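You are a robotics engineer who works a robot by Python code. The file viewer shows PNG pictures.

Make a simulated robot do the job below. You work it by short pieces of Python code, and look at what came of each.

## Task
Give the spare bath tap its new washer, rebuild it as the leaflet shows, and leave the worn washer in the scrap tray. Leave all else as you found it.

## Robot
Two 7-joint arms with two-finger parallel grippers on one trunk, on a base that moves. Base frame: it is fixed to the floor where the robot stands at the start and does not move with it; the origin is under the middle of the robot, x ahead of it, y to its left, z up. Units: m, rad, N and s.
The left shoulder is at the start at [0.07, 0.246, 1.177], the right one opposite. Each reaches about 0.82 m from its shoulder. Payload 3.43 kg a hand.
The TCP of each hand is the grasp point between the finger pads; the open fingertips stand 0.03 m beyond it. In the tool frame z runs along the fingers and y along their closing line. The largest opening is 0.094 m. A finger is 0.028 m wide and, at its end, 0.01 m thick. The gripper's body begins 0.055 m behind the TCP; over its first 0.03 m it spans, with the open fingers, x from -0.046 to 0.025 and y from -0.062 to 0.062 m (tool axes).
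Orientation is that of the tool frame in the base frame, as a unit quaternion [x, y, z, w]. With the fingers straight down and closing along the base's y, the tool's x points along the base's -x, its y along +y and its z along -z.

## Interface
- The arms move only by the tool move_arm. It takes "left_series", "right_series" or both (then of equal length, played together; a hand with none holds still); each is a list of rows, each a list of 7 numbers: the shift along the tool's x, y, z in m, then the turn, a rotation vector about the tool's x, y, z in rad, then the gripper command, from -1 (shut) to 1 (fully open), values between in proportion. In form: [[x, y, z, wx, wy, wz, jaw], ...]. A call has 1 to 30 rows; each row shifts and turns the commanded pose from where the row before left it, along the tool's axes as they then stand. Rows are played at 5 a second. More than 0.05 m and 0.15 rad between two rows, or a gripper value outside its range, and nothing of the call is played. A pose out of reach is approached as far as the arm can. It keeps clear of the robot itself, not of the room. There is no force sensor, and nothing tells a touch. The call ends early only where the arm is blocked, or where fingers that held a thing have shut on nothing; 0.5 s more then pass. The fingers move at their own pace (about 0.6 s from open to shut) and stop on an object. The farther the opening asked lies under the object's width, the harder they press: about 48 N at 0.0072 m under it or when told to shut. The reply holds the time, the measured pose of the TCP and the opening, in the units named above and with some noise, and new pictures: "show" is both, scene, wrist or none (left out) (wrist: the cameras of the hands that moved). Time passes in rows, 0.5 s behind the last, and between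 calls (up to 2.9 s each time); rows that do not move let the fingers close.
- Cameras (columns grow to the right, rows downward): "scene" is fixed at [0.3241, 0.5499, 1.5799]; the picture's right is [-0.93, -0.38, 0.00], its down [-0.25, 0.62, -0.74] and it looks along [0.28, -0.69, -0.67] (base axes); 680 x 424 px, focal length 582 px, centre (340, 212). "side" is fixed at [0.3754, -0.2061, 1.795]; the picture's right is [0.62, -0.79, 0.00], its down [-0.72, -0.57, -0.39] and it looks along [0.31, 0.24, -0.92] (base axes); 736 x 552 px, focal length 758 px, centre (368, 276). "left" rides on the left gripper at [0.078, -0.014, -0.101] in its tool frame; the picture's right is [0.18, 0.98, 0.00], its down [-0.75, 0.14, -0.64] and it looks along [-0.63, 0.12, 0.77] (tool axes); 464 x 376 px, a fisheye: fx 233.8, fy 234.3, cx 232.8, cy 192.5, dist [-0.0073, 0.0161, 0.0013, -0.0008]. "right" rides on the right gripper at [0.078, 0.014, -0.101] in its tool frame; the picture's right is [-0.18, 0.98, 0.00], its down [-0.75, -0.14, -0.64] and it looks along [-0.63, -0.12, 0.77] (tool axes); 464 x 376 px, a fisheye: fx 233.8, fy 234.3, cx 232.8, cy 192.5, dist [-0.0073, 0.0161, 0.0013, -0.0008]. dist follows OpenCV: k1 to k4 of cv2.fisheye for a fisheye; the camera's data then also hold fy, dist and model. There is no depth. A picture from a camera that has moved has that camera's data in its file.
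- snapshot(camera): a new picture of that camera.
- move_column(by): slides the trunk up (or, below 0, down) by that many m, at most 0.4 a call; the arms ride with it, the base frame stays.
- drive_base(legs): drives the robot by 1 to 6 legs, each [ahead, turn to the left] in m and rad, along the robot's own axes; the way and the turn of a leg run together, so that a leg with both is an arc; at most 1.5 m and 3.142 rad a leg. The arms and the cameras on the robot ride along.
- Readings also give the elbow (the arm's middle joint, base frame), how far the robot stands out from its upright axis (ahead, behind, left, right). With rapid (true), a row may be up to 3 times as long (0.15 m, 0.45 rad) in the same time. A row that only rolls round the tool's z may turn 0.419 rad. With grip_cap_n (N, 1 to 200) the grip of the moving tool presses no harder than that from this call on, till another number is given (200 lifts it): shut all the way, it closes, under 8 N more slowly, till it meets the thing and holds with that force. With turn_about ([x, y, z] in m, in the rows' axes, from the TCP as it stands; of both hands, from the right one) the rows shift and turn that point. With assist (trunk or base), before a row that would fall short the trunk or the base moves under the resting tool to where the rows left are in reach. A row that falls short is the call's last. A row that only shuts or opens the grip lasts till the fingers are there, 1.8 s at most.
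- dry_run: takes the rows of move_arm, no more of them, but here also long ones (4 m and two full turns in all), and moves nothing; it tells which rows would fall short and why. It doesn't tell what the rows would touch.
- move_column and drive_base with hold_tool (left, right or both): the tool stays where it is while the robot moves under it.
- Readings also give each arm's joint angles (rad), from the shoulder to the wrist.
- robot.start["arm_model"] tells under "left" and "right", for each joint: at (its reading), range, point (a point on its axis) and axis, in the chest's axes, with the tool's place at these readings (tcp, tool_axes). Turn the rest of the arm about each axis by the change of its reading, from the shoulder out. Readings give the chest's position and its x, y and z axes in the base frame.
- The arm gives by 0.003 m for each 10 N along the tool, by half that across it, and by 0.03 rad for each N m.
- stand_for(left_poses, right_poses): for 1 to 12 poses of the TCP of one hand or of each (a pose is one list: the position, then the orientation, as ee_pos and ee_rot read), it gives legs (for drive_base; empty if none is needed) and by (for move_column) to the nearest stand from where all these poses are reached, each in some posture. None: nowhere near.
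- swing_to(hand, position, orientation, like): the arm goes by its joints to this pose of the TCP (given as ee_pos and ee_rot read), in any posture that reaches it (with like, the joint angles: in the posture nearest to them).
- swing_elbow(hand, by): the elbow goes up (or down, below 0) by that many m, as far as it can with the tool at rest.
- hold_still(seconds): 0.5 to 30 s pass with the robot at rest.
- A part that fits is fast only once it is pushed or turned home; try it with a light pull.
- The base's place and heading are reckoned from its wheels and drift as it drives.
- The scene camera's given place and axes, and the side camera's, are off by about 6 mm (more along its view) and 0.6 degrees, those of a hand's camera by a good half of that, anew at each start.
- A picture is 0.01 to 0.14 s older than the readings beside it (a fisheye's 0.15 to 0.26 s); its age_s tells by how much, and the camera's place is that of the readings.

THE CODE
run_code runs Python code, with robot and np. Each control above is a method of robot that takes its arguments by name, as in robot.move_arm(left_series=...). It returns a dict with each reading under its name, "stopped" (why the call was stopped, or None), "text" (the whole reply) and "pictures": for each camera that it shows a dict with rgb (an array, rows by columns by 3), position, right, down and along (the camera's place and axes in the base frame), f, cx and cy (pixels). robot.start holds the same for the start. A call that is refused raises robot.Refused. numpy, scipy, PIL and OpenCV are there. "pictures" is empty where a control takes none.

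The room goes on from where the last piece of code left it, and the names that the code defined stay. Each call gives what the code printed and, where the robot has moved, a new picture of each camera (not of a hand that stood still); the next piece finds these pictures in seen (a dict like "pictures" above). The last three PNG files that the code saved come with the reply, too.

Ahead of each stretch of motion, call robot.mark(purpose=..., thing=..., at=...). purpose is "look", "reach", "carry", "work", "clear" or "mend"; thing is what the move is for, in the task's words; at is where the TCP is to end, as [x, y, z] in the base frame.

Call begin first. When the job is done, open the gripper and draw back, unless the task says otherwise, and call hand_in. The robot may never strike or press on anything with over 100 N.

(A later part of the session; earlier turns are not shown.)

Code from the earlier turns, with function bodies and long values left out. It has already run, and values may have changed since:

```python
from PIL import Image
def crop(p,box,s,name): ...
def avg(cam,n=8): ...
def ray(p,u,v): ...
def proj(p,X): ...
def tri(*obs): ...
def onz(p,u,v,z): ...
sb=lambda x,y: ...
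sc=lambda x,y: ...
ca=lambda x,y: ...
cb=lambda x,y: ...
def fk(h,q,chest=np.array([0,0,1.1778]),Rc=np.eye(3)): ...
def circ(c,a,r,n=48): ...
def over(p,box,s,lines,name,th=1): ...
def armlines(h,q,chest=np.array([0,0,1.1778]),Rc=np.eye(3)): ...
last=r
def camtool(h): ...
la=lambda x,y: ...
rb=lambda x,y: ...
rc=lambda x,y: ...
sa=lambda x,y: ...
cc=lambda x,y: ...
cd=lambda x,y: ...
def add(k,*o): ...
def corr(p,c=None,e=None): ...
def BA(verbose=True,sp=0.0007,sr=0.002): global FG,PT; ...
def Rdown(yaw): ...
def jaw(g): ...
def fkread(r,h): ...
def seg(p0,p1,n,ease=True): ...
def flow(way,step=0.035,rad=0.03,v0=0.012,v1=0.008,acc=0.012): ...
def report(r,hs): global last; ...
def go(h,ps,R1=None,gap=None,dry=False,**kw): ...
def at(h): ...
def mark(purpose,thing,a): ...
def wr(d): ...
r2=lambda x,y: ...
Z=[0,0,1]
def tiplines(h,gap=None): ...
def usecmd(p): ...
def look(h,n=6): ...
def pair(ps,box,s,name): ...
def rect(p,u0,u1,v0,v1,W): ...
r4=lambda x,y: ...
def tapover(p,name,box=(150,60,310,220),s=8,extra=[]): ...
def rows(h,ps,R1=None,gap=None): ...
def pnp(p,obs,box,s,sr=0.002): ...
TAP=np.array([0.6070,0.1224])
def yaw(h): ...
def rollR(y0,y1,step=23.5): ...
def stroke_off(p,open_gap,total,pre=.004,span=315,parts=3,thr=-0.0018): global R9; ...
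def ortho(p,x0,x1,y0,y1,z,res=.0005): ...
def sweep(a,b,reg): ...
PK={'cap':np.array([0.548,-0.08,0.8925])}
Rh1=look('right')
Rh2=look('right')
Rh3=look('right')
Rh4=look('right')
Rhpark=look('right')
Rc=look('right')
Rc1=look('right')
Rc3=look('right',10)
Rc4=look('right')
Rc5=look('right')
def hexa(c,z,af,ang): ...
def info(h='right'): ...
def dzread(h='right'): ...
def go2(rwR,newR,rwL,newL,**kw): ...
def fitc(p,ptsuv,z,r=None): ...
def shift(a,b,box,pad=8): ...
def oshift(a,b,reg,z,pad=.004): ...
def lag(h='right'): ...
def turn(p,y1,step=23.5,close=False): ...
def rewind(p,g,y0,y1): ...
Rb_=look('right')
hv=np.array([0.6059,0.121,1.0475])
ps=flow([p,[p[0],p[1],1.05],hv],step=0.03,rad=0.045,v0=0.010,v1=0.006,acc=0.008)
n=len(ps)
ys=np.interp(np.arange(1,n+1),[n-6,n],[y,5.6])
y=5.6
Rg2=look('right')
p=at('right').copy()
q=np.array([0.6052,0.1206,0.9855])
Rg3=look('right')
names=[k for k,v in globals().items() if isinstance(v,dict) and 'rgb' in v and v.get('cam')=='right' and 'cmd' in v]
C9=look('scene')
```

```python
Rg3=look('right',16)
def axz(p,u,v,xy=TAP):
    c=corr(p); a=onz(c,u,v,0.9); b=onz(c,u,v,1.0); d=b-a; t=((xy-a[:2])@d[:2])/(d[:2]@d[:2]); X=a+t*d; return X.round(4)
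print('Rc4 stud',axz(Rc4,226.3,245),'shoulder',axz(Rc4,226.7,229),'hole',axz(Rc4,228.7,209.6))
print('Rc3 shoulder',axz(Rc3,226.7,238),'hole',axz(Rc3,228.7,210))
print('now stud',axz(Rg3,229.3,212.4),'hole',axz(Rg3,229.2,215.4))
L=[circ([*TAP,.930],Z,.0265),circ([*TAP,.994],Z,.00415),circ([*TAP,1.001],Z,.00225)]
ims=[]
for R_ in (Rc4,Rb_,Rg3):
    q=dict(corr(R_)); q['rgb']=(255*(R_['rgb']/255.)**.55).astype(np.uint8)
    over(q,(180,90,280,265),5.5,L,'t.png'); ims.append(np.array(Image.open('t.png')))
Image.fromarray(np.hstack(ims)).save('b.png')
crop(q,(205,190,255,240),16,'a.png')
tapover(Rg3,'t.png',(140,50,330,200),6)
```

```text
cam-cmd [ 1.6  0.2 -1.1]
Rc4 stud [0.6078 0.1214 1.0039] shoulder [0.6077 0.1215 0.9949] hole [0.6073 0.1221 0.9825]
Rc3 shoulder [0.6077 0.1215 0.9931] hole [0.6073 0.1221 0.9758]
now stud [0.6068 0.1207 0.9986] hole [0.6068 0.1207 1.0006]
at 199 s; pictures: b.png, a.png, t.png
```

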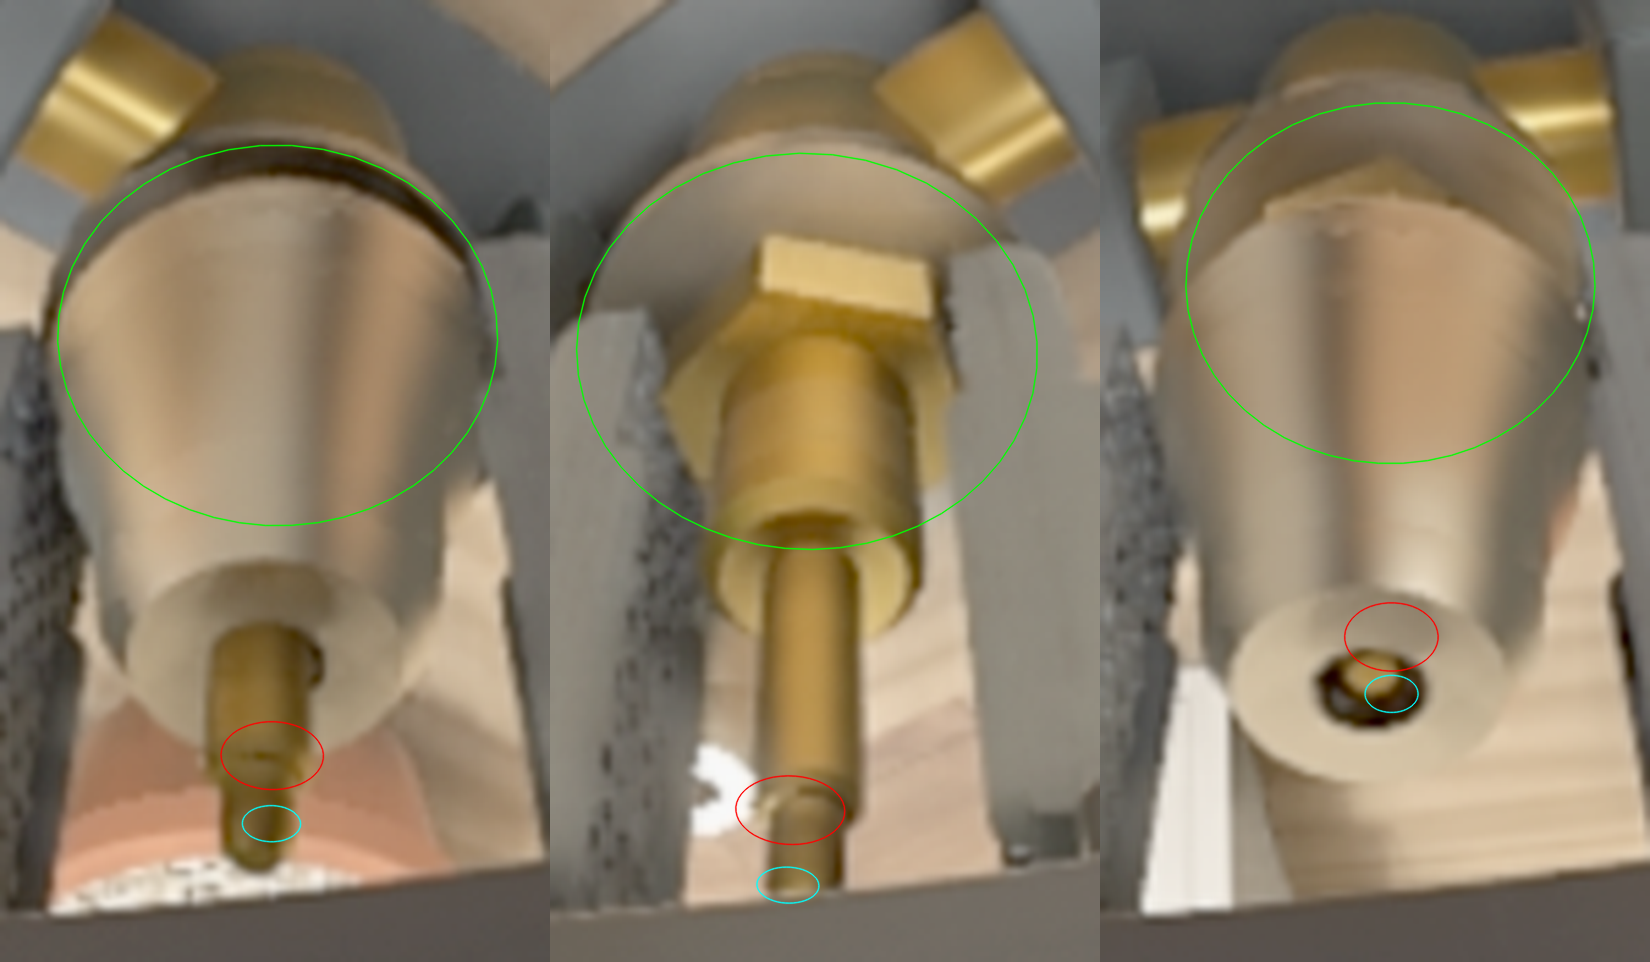

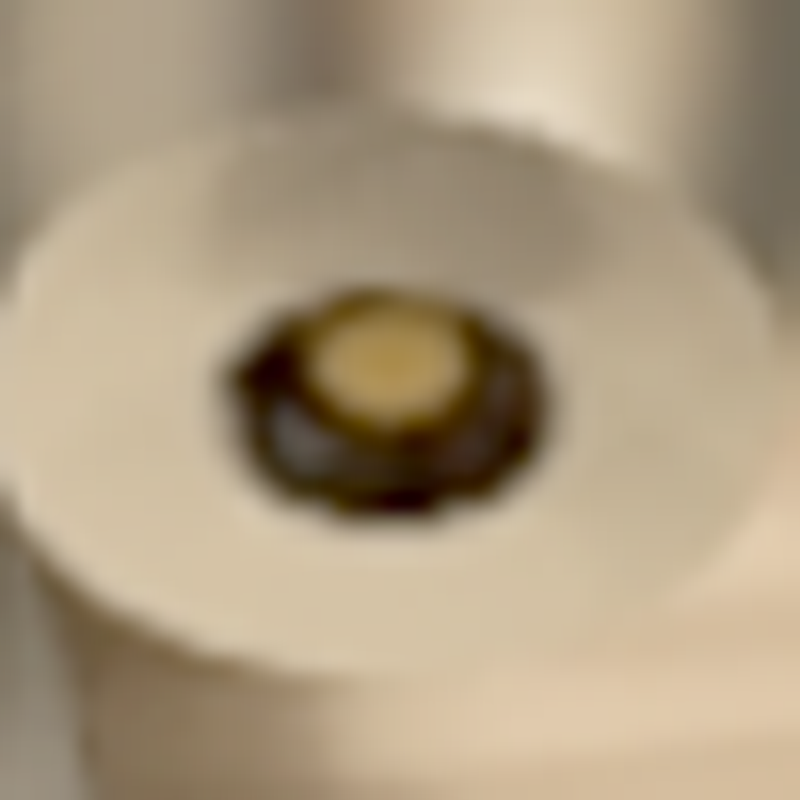

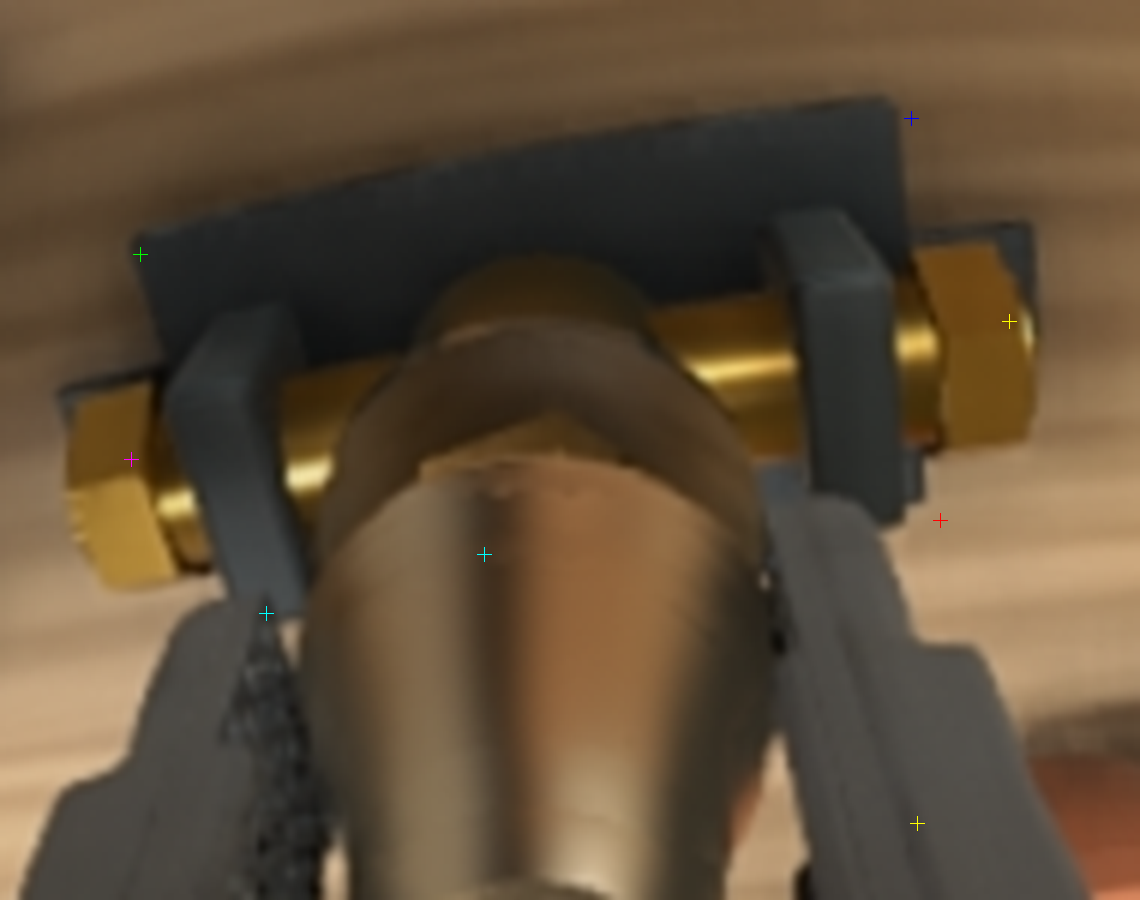

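```python
p=at('right').copy(); q=np.array([0.6037,0.1205,0.9815])
r=go('right',[np.r_[q[:2],0.9845],q,q],Rdown(y),0)
print(dzread('right'))
Rg4=look('right',12)
def gam(p,g=.55): q=dict(p); q['rgb']=(255*(p['rgb']/255.)**g).astype(np.uint8); return q
pair([gam(Rg3),gam(Rg4)],(205,190,255,240),14,'b.png'); print(shift(Rg3,Rg4,(160,62,300,100)))
```

```text
right t 200.0 cmd [0.6037 0.1205 0.9815] read-cmd [ 1.6  0.1 -1.4] fk-cmd [ 0.1 -0.1 -1.4] rot [ 0. -2.  0.] gap 0.0481 stopped None
cam-cmd [ 0.9  0.9 -1.7]
[ 0.00084809  0.00028279 -0.00150712]
cam-cmd [ 0.9  0.9 -1.7]
(array([1.6, 4.6]), 0.84)
at 200 s; pictures: scene, right, side, b.png
```

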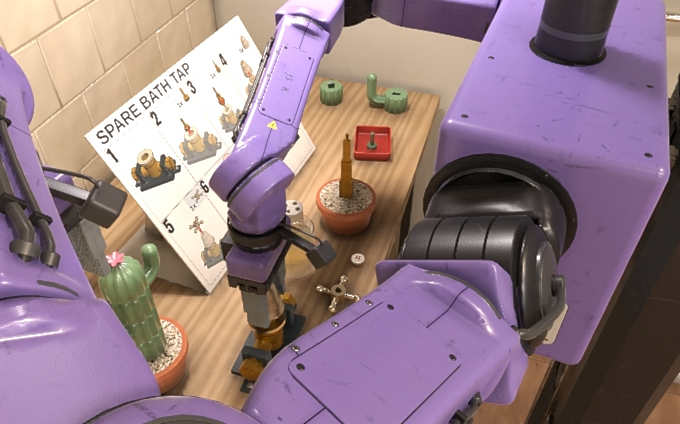

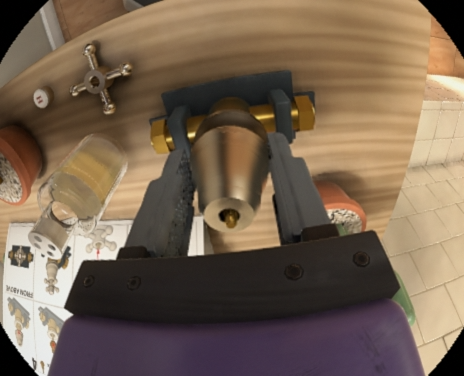

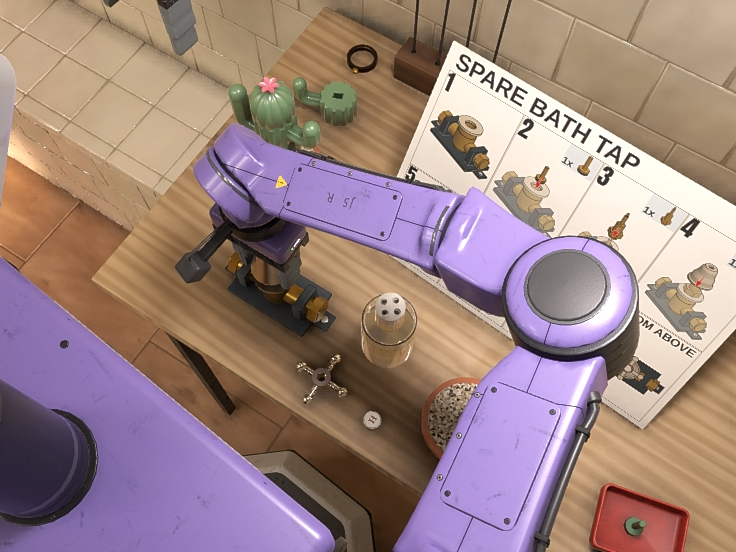

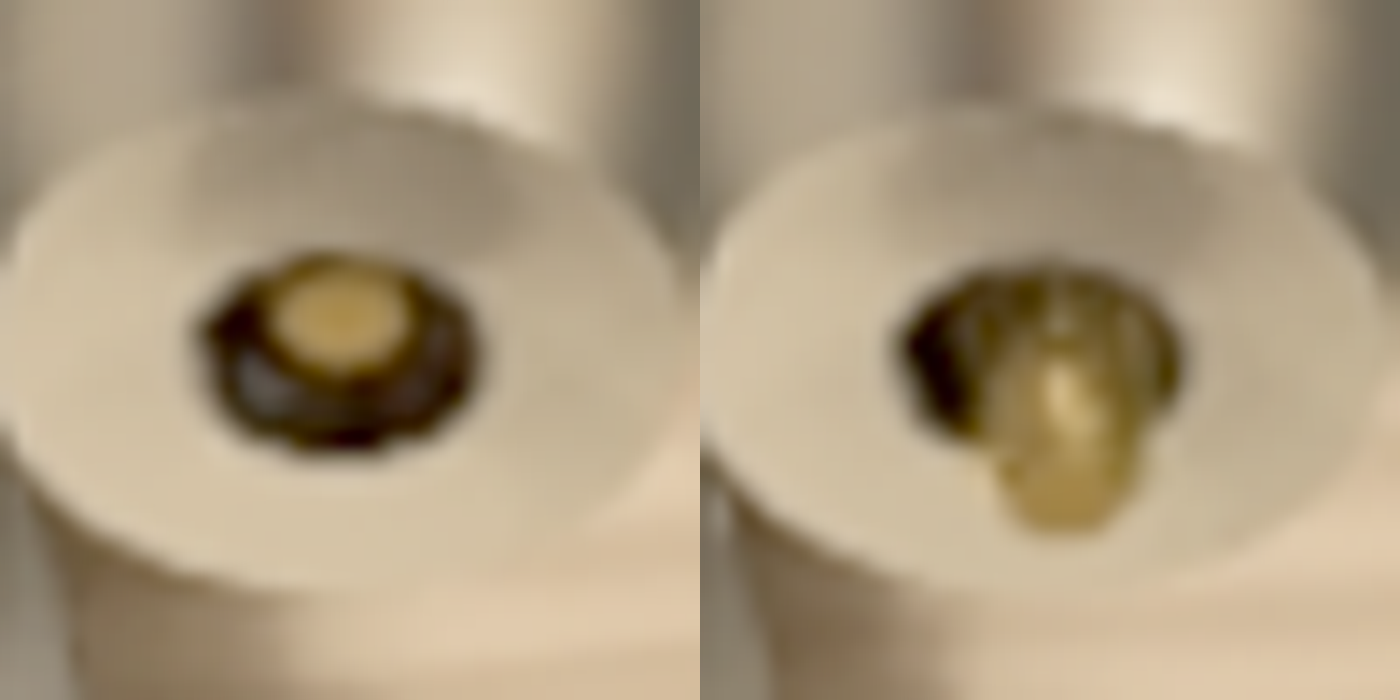

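```python
p=at('right').copy(); q=np.array([0.6043,0.1211,0.975])
r=go('right',[np.r_[q[:2],0.9795],np.r_[q[:2],0.977],q],Rdown(y),0)
d=dzread('right'); print(d)
if d[2]<0.0008:
    q2=np.r_[q[:2],0.9605]
    r=go('right',seg(q,q2,4)+[q2],Rdown(y),0); print(dzread('right'))
Rg6=look('right',8)
pair([gam(Rc3),gam(Rg4),gam(Rg6)],(180,100,280,265),5.5,'b.png')
```

```text
right t 201.0 cmd [0.6043 0.1211 0.975 ] read-cmd [ 1.8  1.2 -1.6] fk-cmd [ 1.2 -0.9 -2. ] rot [ 0. -4.  0.] gap 0.0481 stopped None
cam-cmd [ 1.9 -0.3 -1.8]
[ 0.00162335 -0.00001869 -0.00181543]
right t 202.1 cmd [0.6043 0.1211 0.9605] read-cmd [1.1 1.2 0. ] fk-cmd [ 0.4 -0.3 -0. ] rot [ 0. -4.  0.] gap 0.0481 stopped None
cam-cmd [1.2 0.8 0.6]
[0.000898   0.00056319 0.00018703]
cam-cmd [1.2 0.8 0.6]
at 202 s; pictures: scene, right, side, b.png
```

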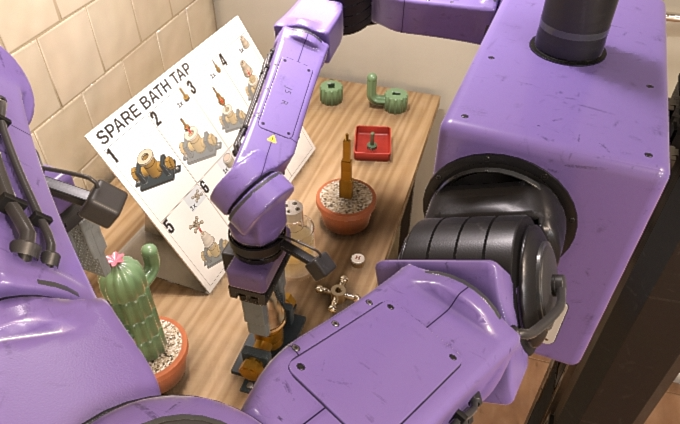

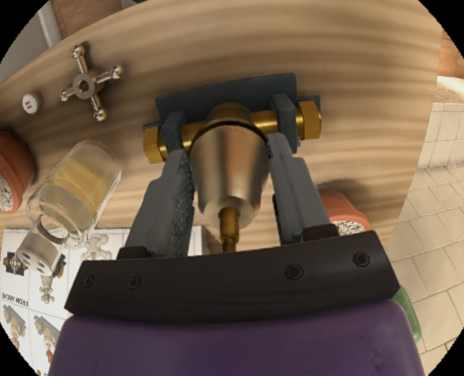

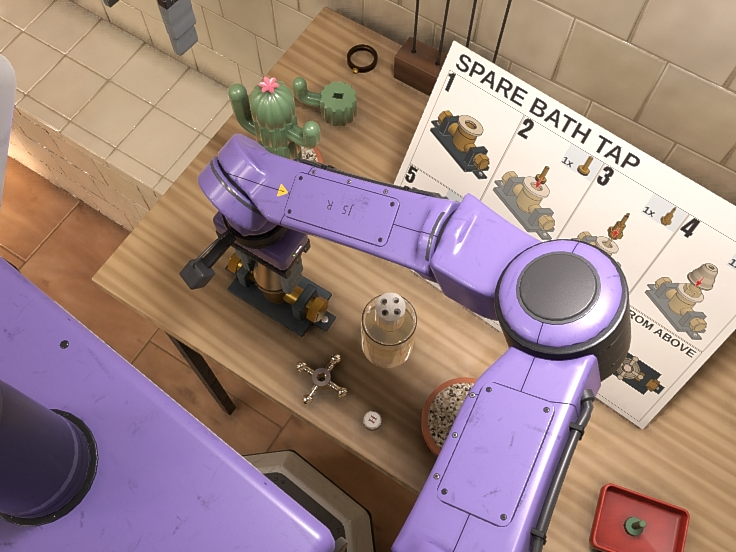

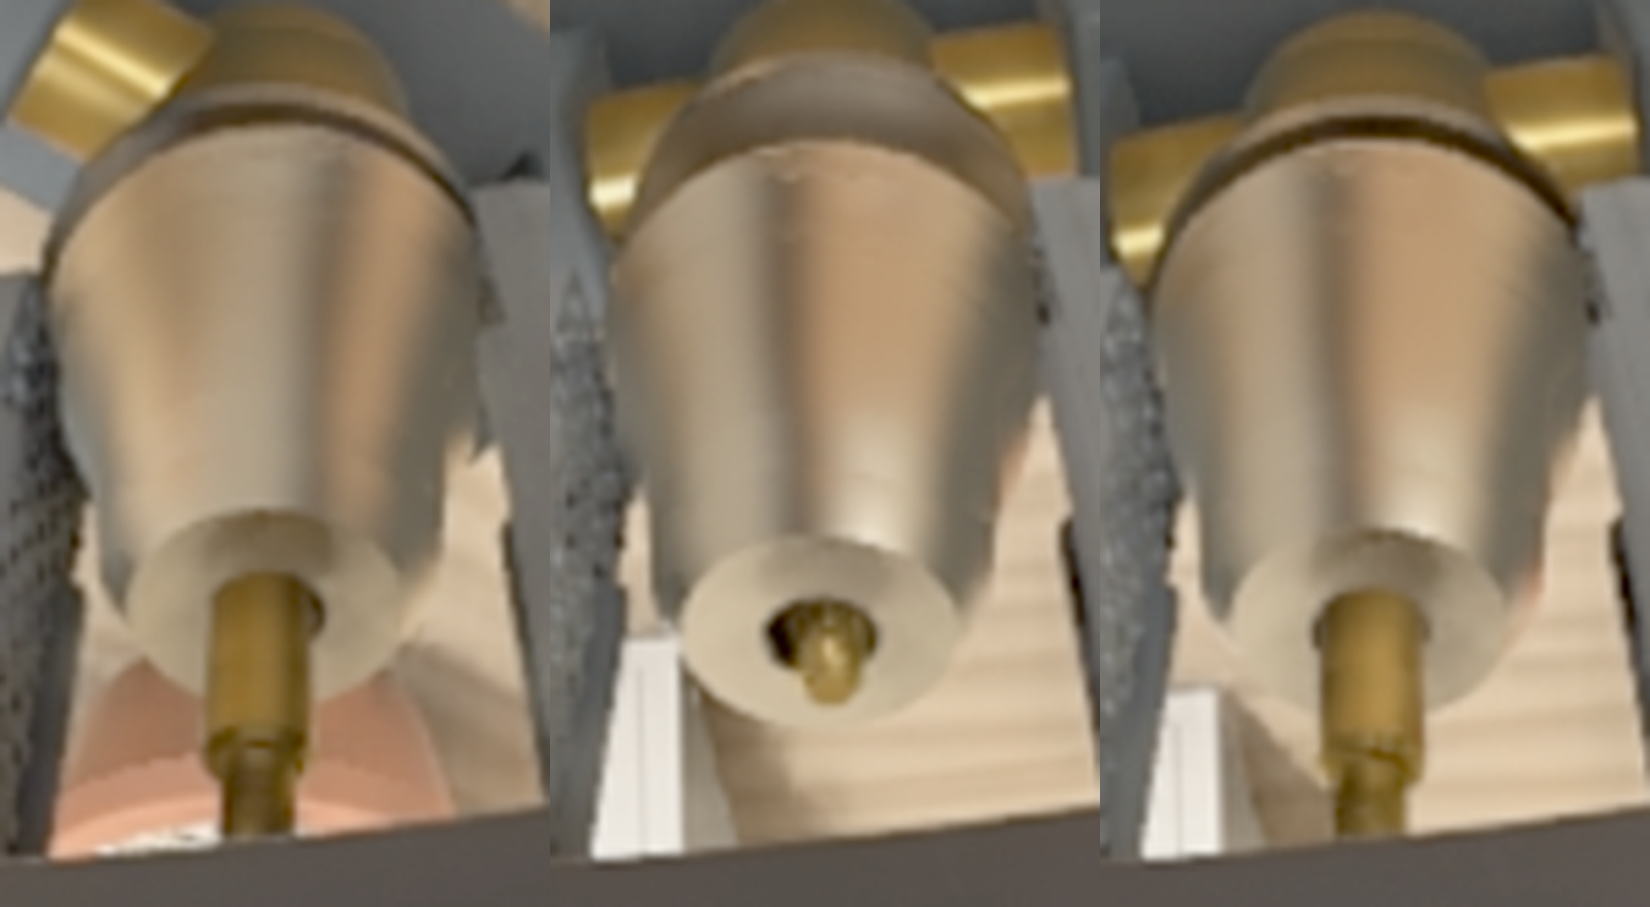

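```python
pair([gam(Rc),gam(Rc1),gam(Rg6)],(180,100,280,265),5.5,'b.png')
for R_ in (Rc,Rc1,Rc3):
    print('body',shift(R_,Rg6,(212,98,250,112)),'flange',shift(R_,Rg6,(205,110,255,122)),'top',shift(R_,Rg6,(200,188,258,208)),'shoulder',shift(R_,Rg6,(216,228,242,244)))
print('plate',shift(Rc,Rg6,(150,68,305,105)),shift(Rc1,Rg6,(150,68,305,105)))
import matplotlib
```

```text
body (array([ 3.2, -1.8]), 0.97) flange (array([ 3.6, -2.4]), 0.9) top (array([ 4. , -0.6]), 0.92) shoulder (array([ 6.6, -5.8]), 0.79)
body (array([ 0. , -2.2]), 0.96) flange (array([ 0.2, -3. ]), 0.8) top (array([-1.2, -2.6]), 0.98) shoulder (array([ 0.6, -8. ]), 0.92)
body (array([1. , 1.8]), 0.53) flange (array([-0.4,  2.2]), 0.68) top (array([1. , 3.2]), 0.7) shoulder (array([3.2, 1.2]), 0.78)
plate (array([ 2.2, -1.6]), 0.83) (array([-1.4, -1.8]), 0.77)
Traceback (most recent call last):
  File "code80", line 5, in <module>
    import matplotlib
ModuleNotFoundError: No module named 'matplotlib'
at 202 s; pictures: b.png
```

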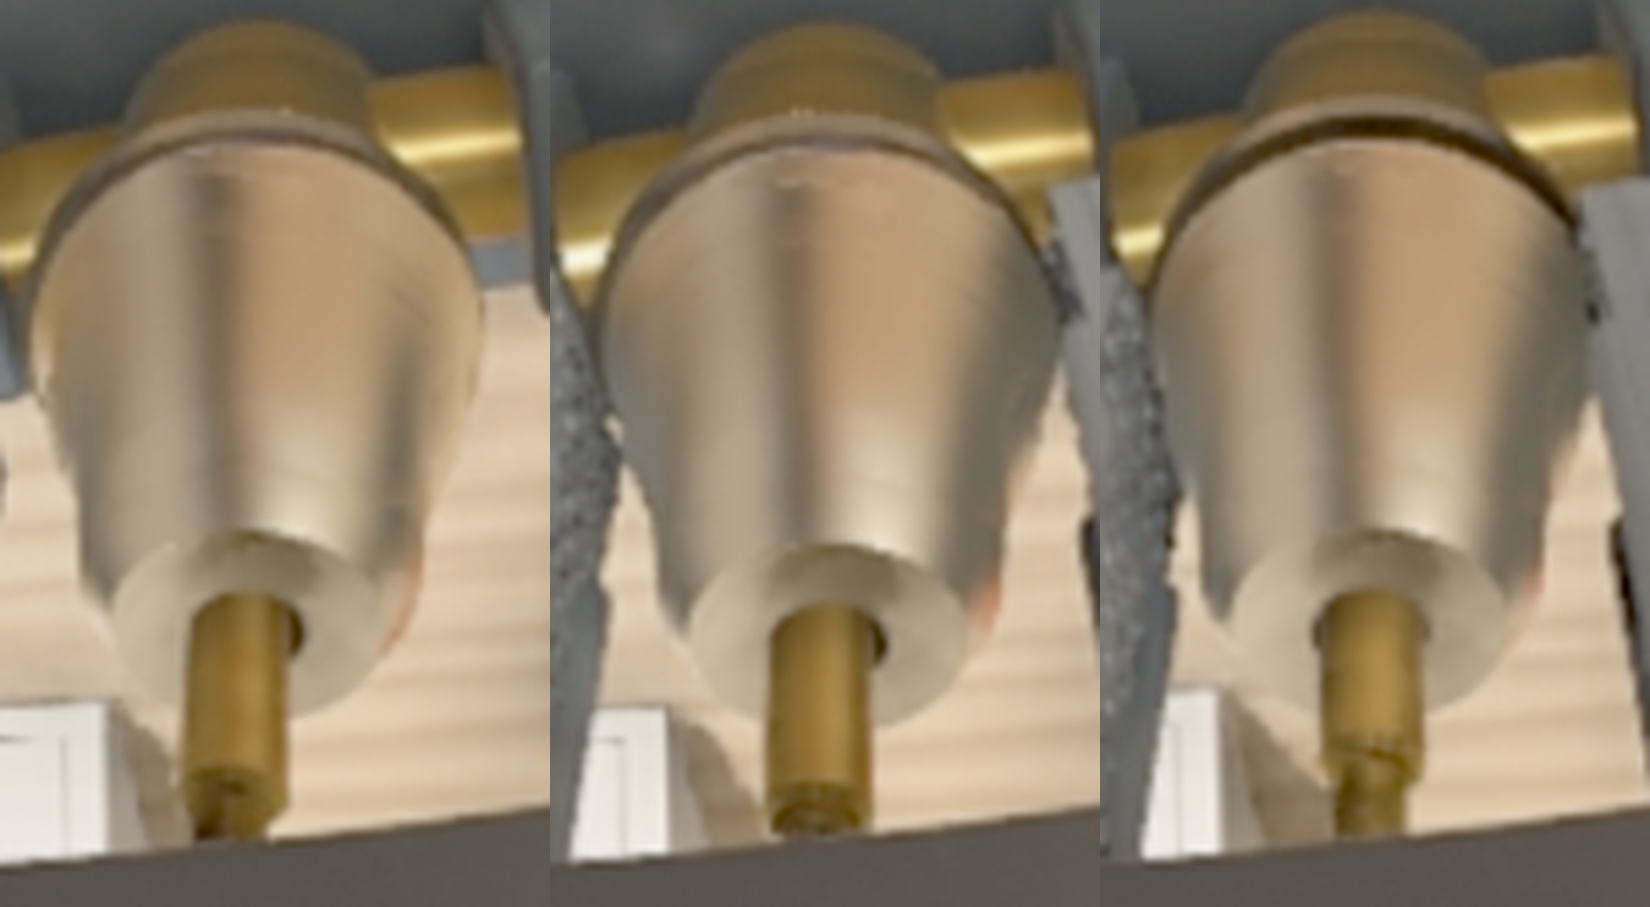

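```python
p=at('right').copy(); q=np.r_[p[:2],0.9565]
mark('work','cover of the spare bath tap',q)
r=go('right',seg(p,q,3),Rdown(y),0); print(dzread('right'))
Rg7=look('right',8)
pair([gam(Rc),gam(Rg6),gam(Rg7)],(180,100,280,265),5.5,'b.png')
def cmpc(R_,N): print('body',shift(R_,N,(212,98,250,112)),'flange',shift(R_,N,(205,110,255,122)),'top',shift(R_,N,(200,188,258,208)),'shoulder',shift(R_,N,(216,228,242,244)),'plate',shift(R_,N,(150,68,305,105)))
cmpc(Rc,Rg7); cmpc(Rg6,Rg7)
```

```text
right t 202.9 cmd [0.6043 0.1211 0.9565] read-cmd [1.1 1.3 3.9] fk-cmd [0.1 0.1 4.9] rot [ 0. -6.  2.] gap 0.0481 stopped None
cam-cmd [2.  1.5 3.8]
[0.00107195 0.00095378 0.00421124]
cam-cmd [2.  1.5 3.8]
body (array([ 3.2, -1. ]), 0.98) flange (array([ 3.4, -1. ]), 0.95) top (array([4. , 0.6]), 0.91) shoulder (array([5.6, 0.2]), 0.89) plate (array([ 2.8, -1. ]), 0.88)
body (array([0. , 0.8]), 0.96) flange (array([-0.4,  1.6]), 0.9) top (array([0.2, 1.2]), 0.98) shoulder (array([-1.,  6.]), 0.83) plate (array([0.8, 0.4]), 0.89)
at 203 s; pictures: scene, side, b.png
```

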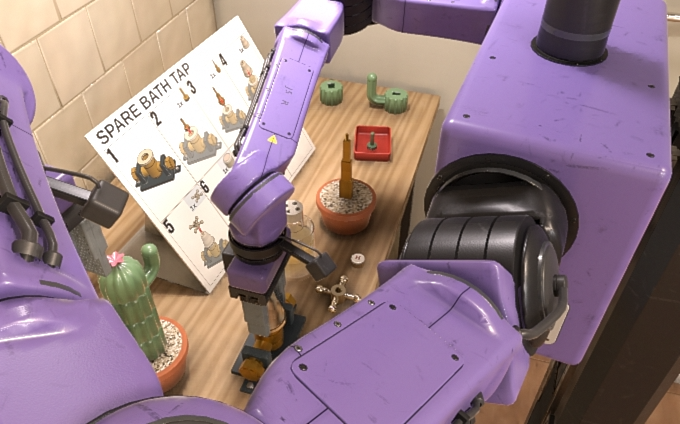

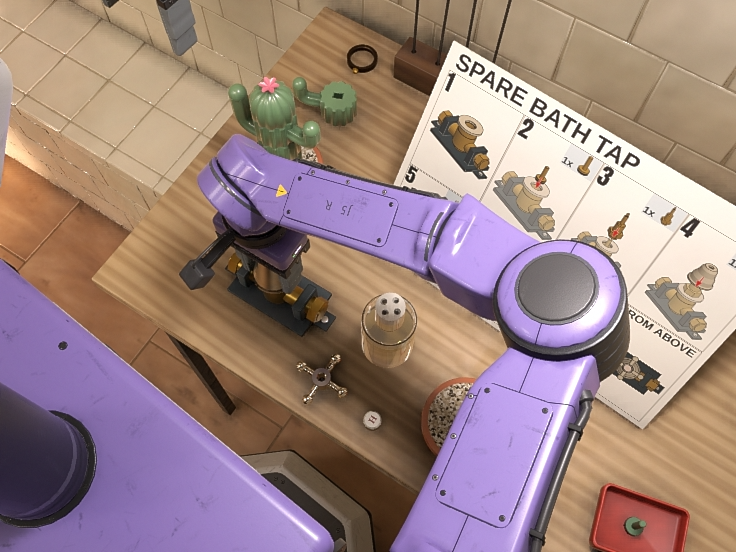

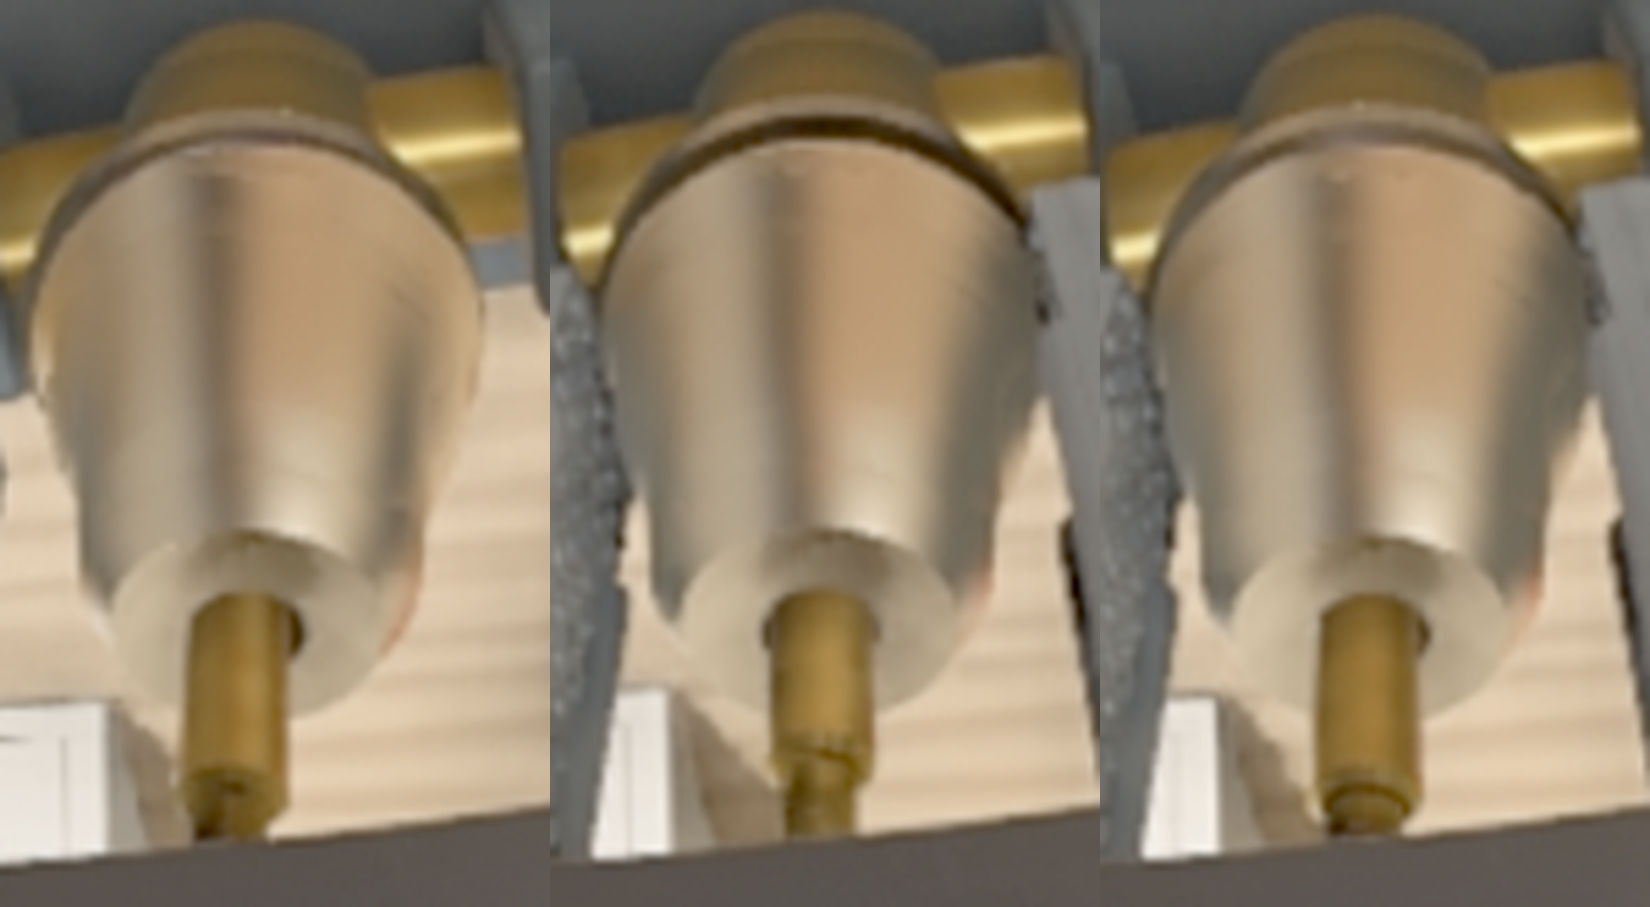

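```python
p=at('right').copy(); p1=np.r_[p[:2],0.9625]; ph=PK['handle']
mark('clear','cover of the spare bath tap',p1)
r=go('right',[np.r_[p[:2],0.961],p1],Rdown(y),[0,0.066])
mark('reach','cross handle of the spare bath tap',ph)
ps=flow([p1,[p[0],p[1],1.052],[ph[0],ph[1],1.04],ph],step=0.032,rad=0.03,v0=0.006,v1=0.006,acc=0.008)
gs=list(np.interp(np.arange(len(ps)),[0,2,7],[0.066,0.066,0.090]))
for a,b in zip(ps,gs): print(a.round(3),round(b,3))
r=go('right',ps,Rdown(y),gs)
def settle(s=0.5):
    r=robot.hold_still(seconds=s); report(r,['right'])
settle(); info()
Rh5=look('right',8); pair([Rhpark,Rh4,Rh5],(140,70,330,240),3,'b.png')
print(shift(Rhpark,Rh5,(185,105,280,185)))
for R_ in (Rhpark,Rh4,Rh5): print(R_['cmd'][0],((R_['raw']['position']-R_['position'])*1000).round(1))
```

```text
right t 204.1 cmd [0.6043 0.1211 0.9625] read-cmd [ 2.3  0.8 -2. ] fk-cmd [ 1.8 -0.2 -1. ] rot [ 0. -4.  0.] gap 0.0661 stopped None
[0.604 0.121 0.973] 0.066
[0.604 0.121 0.99 ] 0.066
[0.604 0.121 1.015] 0.066
[0.601 0.114 1.044] 0.071
[0.588 0.088 1.049] 0.076
[0.574 0.06  1.046] 0.08
[0.56  0.033 1.043] 0.085
[0.548 0.008 1.032] 0.09
[0.545 0.002 1.002] 0.09
[0.545 0.002 0.972] 0.09
[0.545 0.002 0.941] 0.09
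[0.545 0.002 0.917] 0.09
[0.545 0.002 0.901] 0.09
[0.545 0.002 0.892] 0.09
right t 207.3 cmd [0.545  0.002  0.8921] read-cmd [ 1.4 -3.2 -1.5] fk-cmd [ 1.7 -2.4 -1.4] rot [2. 0. 0.] gap 0.0902 stopped None
right t 207.8 cmd [0.545  0.002  0.8921] read-cmd [ 1.4 -3.  -1.7] fk-cmd [ 0.5 -2.5 -2. ] rot [ 0.  0. -2.] gap 0.0902 stopped None
[0.6272, -0.2902, 1.2301] [1.566, 0.244, 1.047, 2.114, 0.901, 1.333, -1.676] [] [0.2693, 0.0009, 1.2466]
cam-cmd [ 1.4 -0.9 -3. ]
(array([4.4, 3. ]), 0.9)
[0.545  0.002  0.8921] [ 2.3 -0.6 -0.9]
[0.545  0.002  0.8928] [ 2.3 -0.5 -1.5]
[0.545  0.002  0.8921] [ 1.4 -0.9 -3. ]
at 208 s; pictures: scene, right, side, b.png
```

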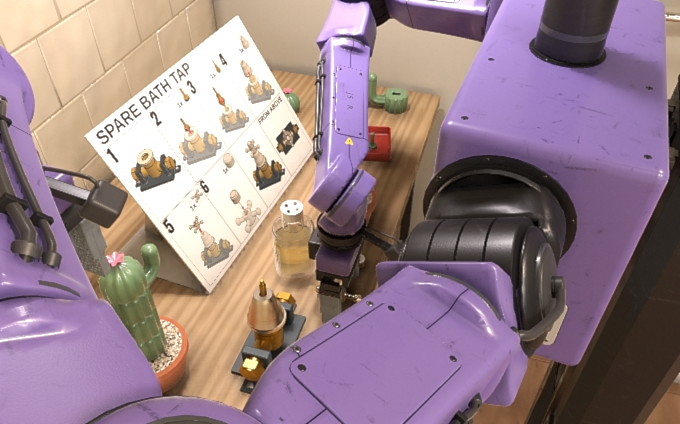

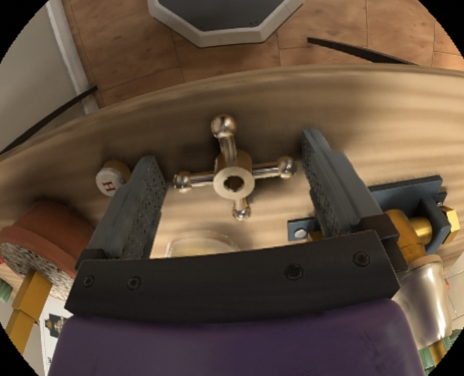

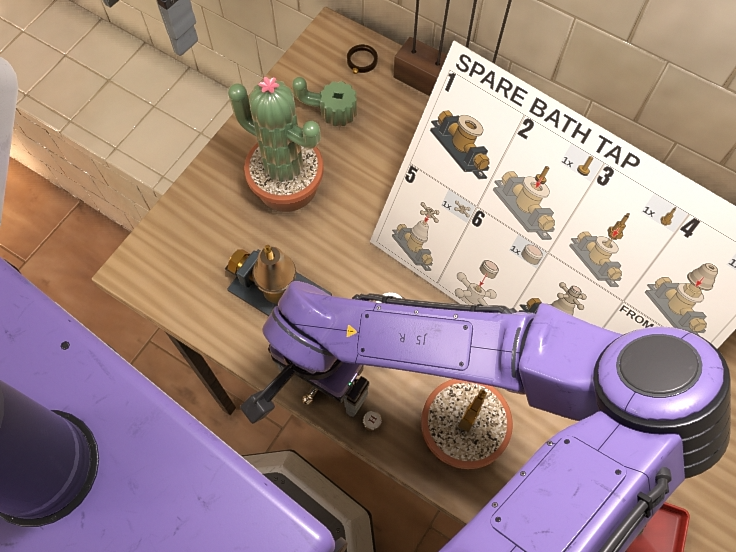

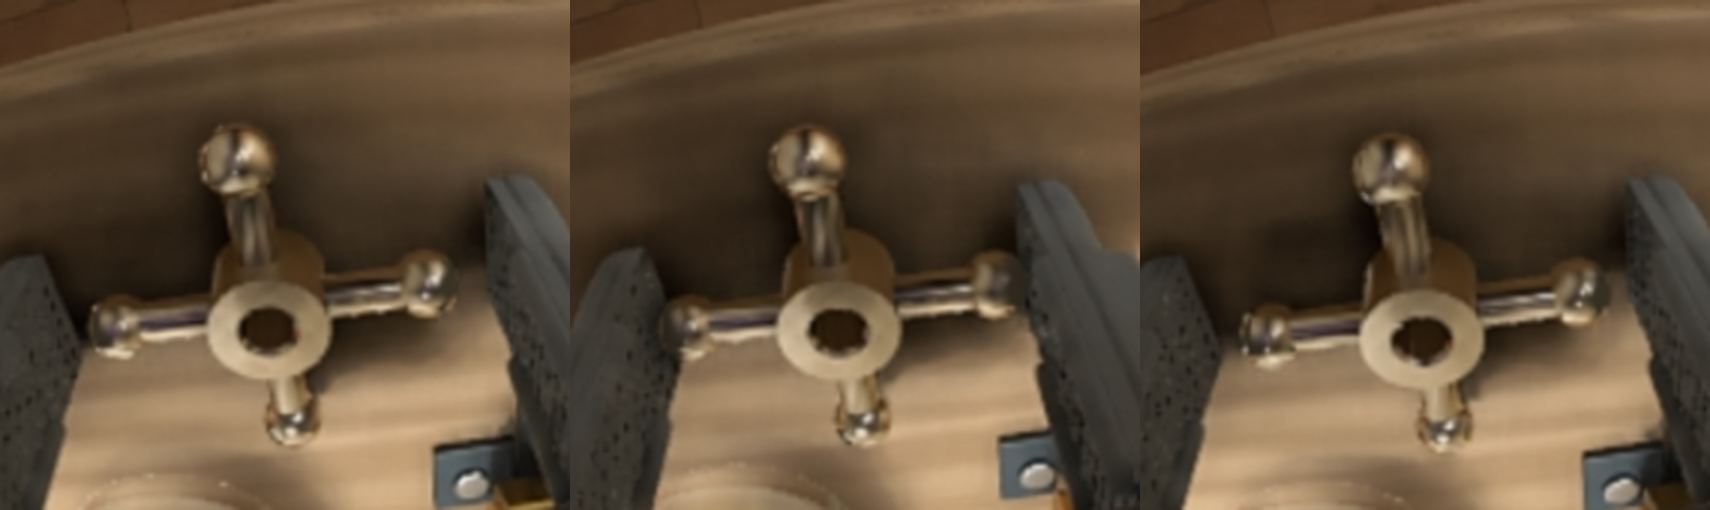

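```python
p=at('right').copy(); g=p+[0.0006,0.002,0.0003]
r=go('right',[g,g],Rdown(y),[0.084,0],grip_cap_n=30)
Rh6=look('right',4); print(shift(Rh4,Rh6,(185,105,280,185)))
if 0.071<last['right_finger_gap']<0.077:
    hv=np.array([0.6046,0.1215,1.0435])
    mark('carry','cross handle of the spare bath tap',[0.6046,0.1215,1.009])
    ps=flow([g,[g[0],g[1],1.056],[hv[0],hv[1],1.056],hv],step=0.03,rad=0.04,v0=0.008,v1=0.005,acc=0.008)
    for a in ps: print(a.round(3))
    r=go('right',ps,Rdown(y),0); settle(); info()
    Rh7=look('right',10); pair([Rh3,Rh7],(150,50,310,230),5,'b.png')
    print('hand',shift(Rh3,Rh7,(170,160,300,200)),'plate',shift(Rh3,Rh7,(165,60,300,110)))
    print(Rh3['cmd'][0],((Rh3['raw']['position']-Rh3['position'])*1000).round(1))
```

```text
right t 208.9 cmd [0.5456 0.004  0.8924] read-cmd [ 1.2 -1.5 -0.5] fk-cmd [ 1.9 -1.3 -1.2] rot [0. 0. 0.] gap 0.0736 stopped None
cam-cmd [ 1.4  0.2 -1.5]
(array([0. , 0.8]), 0.92)
[0.546 0.004 0.904]
[0.546 0.004 0.922]
[0.546 0.004 0.946]
[0.546 0.004 0.974]
[0.546 0.004 1.002]
[0.546 0.005 1.029]
[0.553 0.019 1.051]
[0.565 0.043 1.056]
[0.578 0.068 1.056]
[0.59  0.092 1.056]
[0.599 0.111 1.056]
[0.605 0.121 1.051]
[0.605 0.122 1.044]
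right t 212.1 cmd [0.6046 0.1215 1.0435] read-cmd [0.8 0.3 0.1] fk-cmd [-0.5 -0.3  0.5] rot [ 0. -2.  0.] gap 0.0736 stopped None
right t 212.6 cmd [0.6046 0.1215 1.0435] read-cmd [ 1.1  0.4 -0.3] fk-cmd [-0.2 -0.1  0.1] rot [0. 0. 0.] gap 0.0736 stopped None
[0.6182, -0.2048, 1.3058] [1.794, -0.031, 1.372, 1.726, 1.292, 1.595, -1.998] [] [0.2696, 0.001, 1.2471]
cam-cmd [-0.   0.9 -0.8]
hand (array([0.2, 0.8]), 0.82) plate (array([ 1. , -1.8]), 0.87)
[0.6046 0.1224 1.0411] [-0.2 -0.6 -1.1]
at 213 s; pictures: scene, right, side, b.png
```

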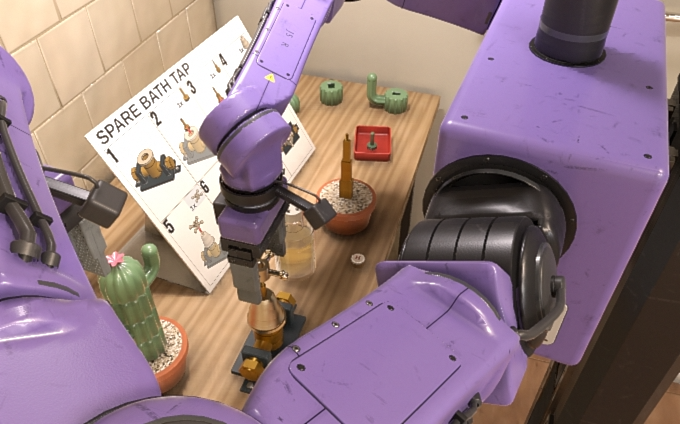

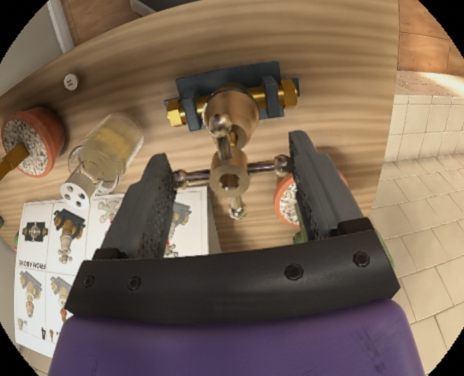

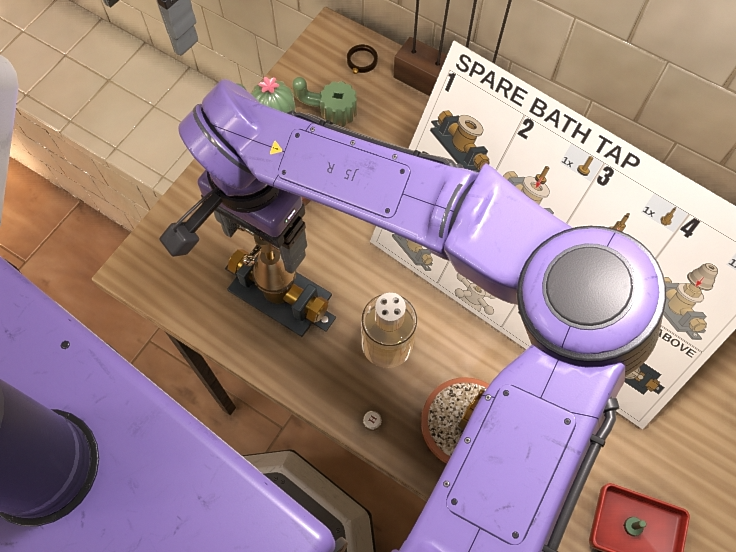

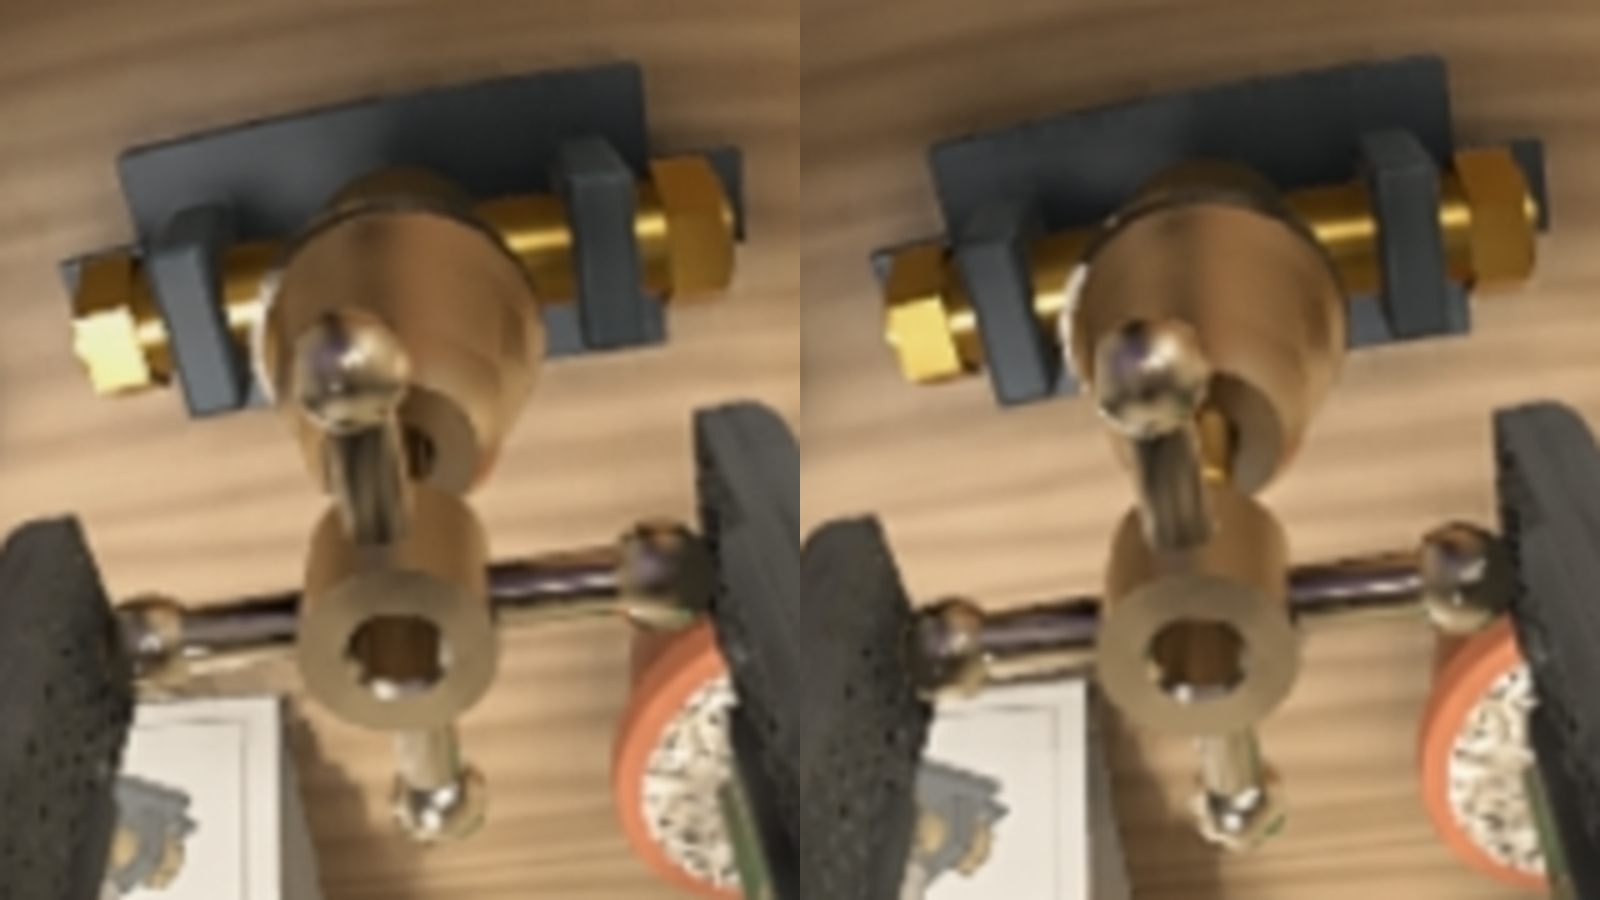

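```python
c=corr(Rh7)
print('hub',onz(c,229.6,181.4,1.031),'balls',[onz(c,150+(u-800)/5,50+v/5,1.0222).round(4) for u,v in [(1152,377),(1232,806),(955,643),(1460,572)]])
print('Rh3 hub',onz(corr(Rh3),229.4,180.4,1.0278))
for k,R_ in (('Rh1',Rh1),('Rh2',Rh2)): print(k,R_['cmd'][0])
L=[circ([*TAP,.930],Z,.0275),circ([*TAP,.9755],Z,.012)]
over(c,(150,50,310,230),6,L+[PT[k] for k in('plate-x+y','plate-x-y','plate+x+y','plate+x-y')],'a.png')
pair([Rh1,Rh2,Rh7],(170,90,290,230),4.5,'b.png')
C9=look('scene'); S9=look('side')
L2=[np.array([[*TAP,.93],[*TAP,1.035]]),circ([*TAP,1.012],Z,.0115),circ([*TAP,1.032],Z,.0115),circ([*TAP,.9755],Z,.012),circ([*TAP,.930],Z,.0275)]
over(corr(S9),(240,215,310,300),11,L2,'t.png')
```

```text
hub [0.6071833  0.12142122 1.031     ] balls [array([0.5769, 0.1193, 1.0222]), array([0.6393, 0.123 , 1.0222]), array([0.609 , 0.0913, 1.0222]), array([0.6039, 0.1524, 1.0222])]
Rh3 hub [0.60707438 0.1222108  1.0278    ]
Rh1 [0.6046 0.1224 1.0091]
Rh2 [0.6046 0.1224 1.0171]
at 213 s; pictures: a.png, b.png, t.png
```

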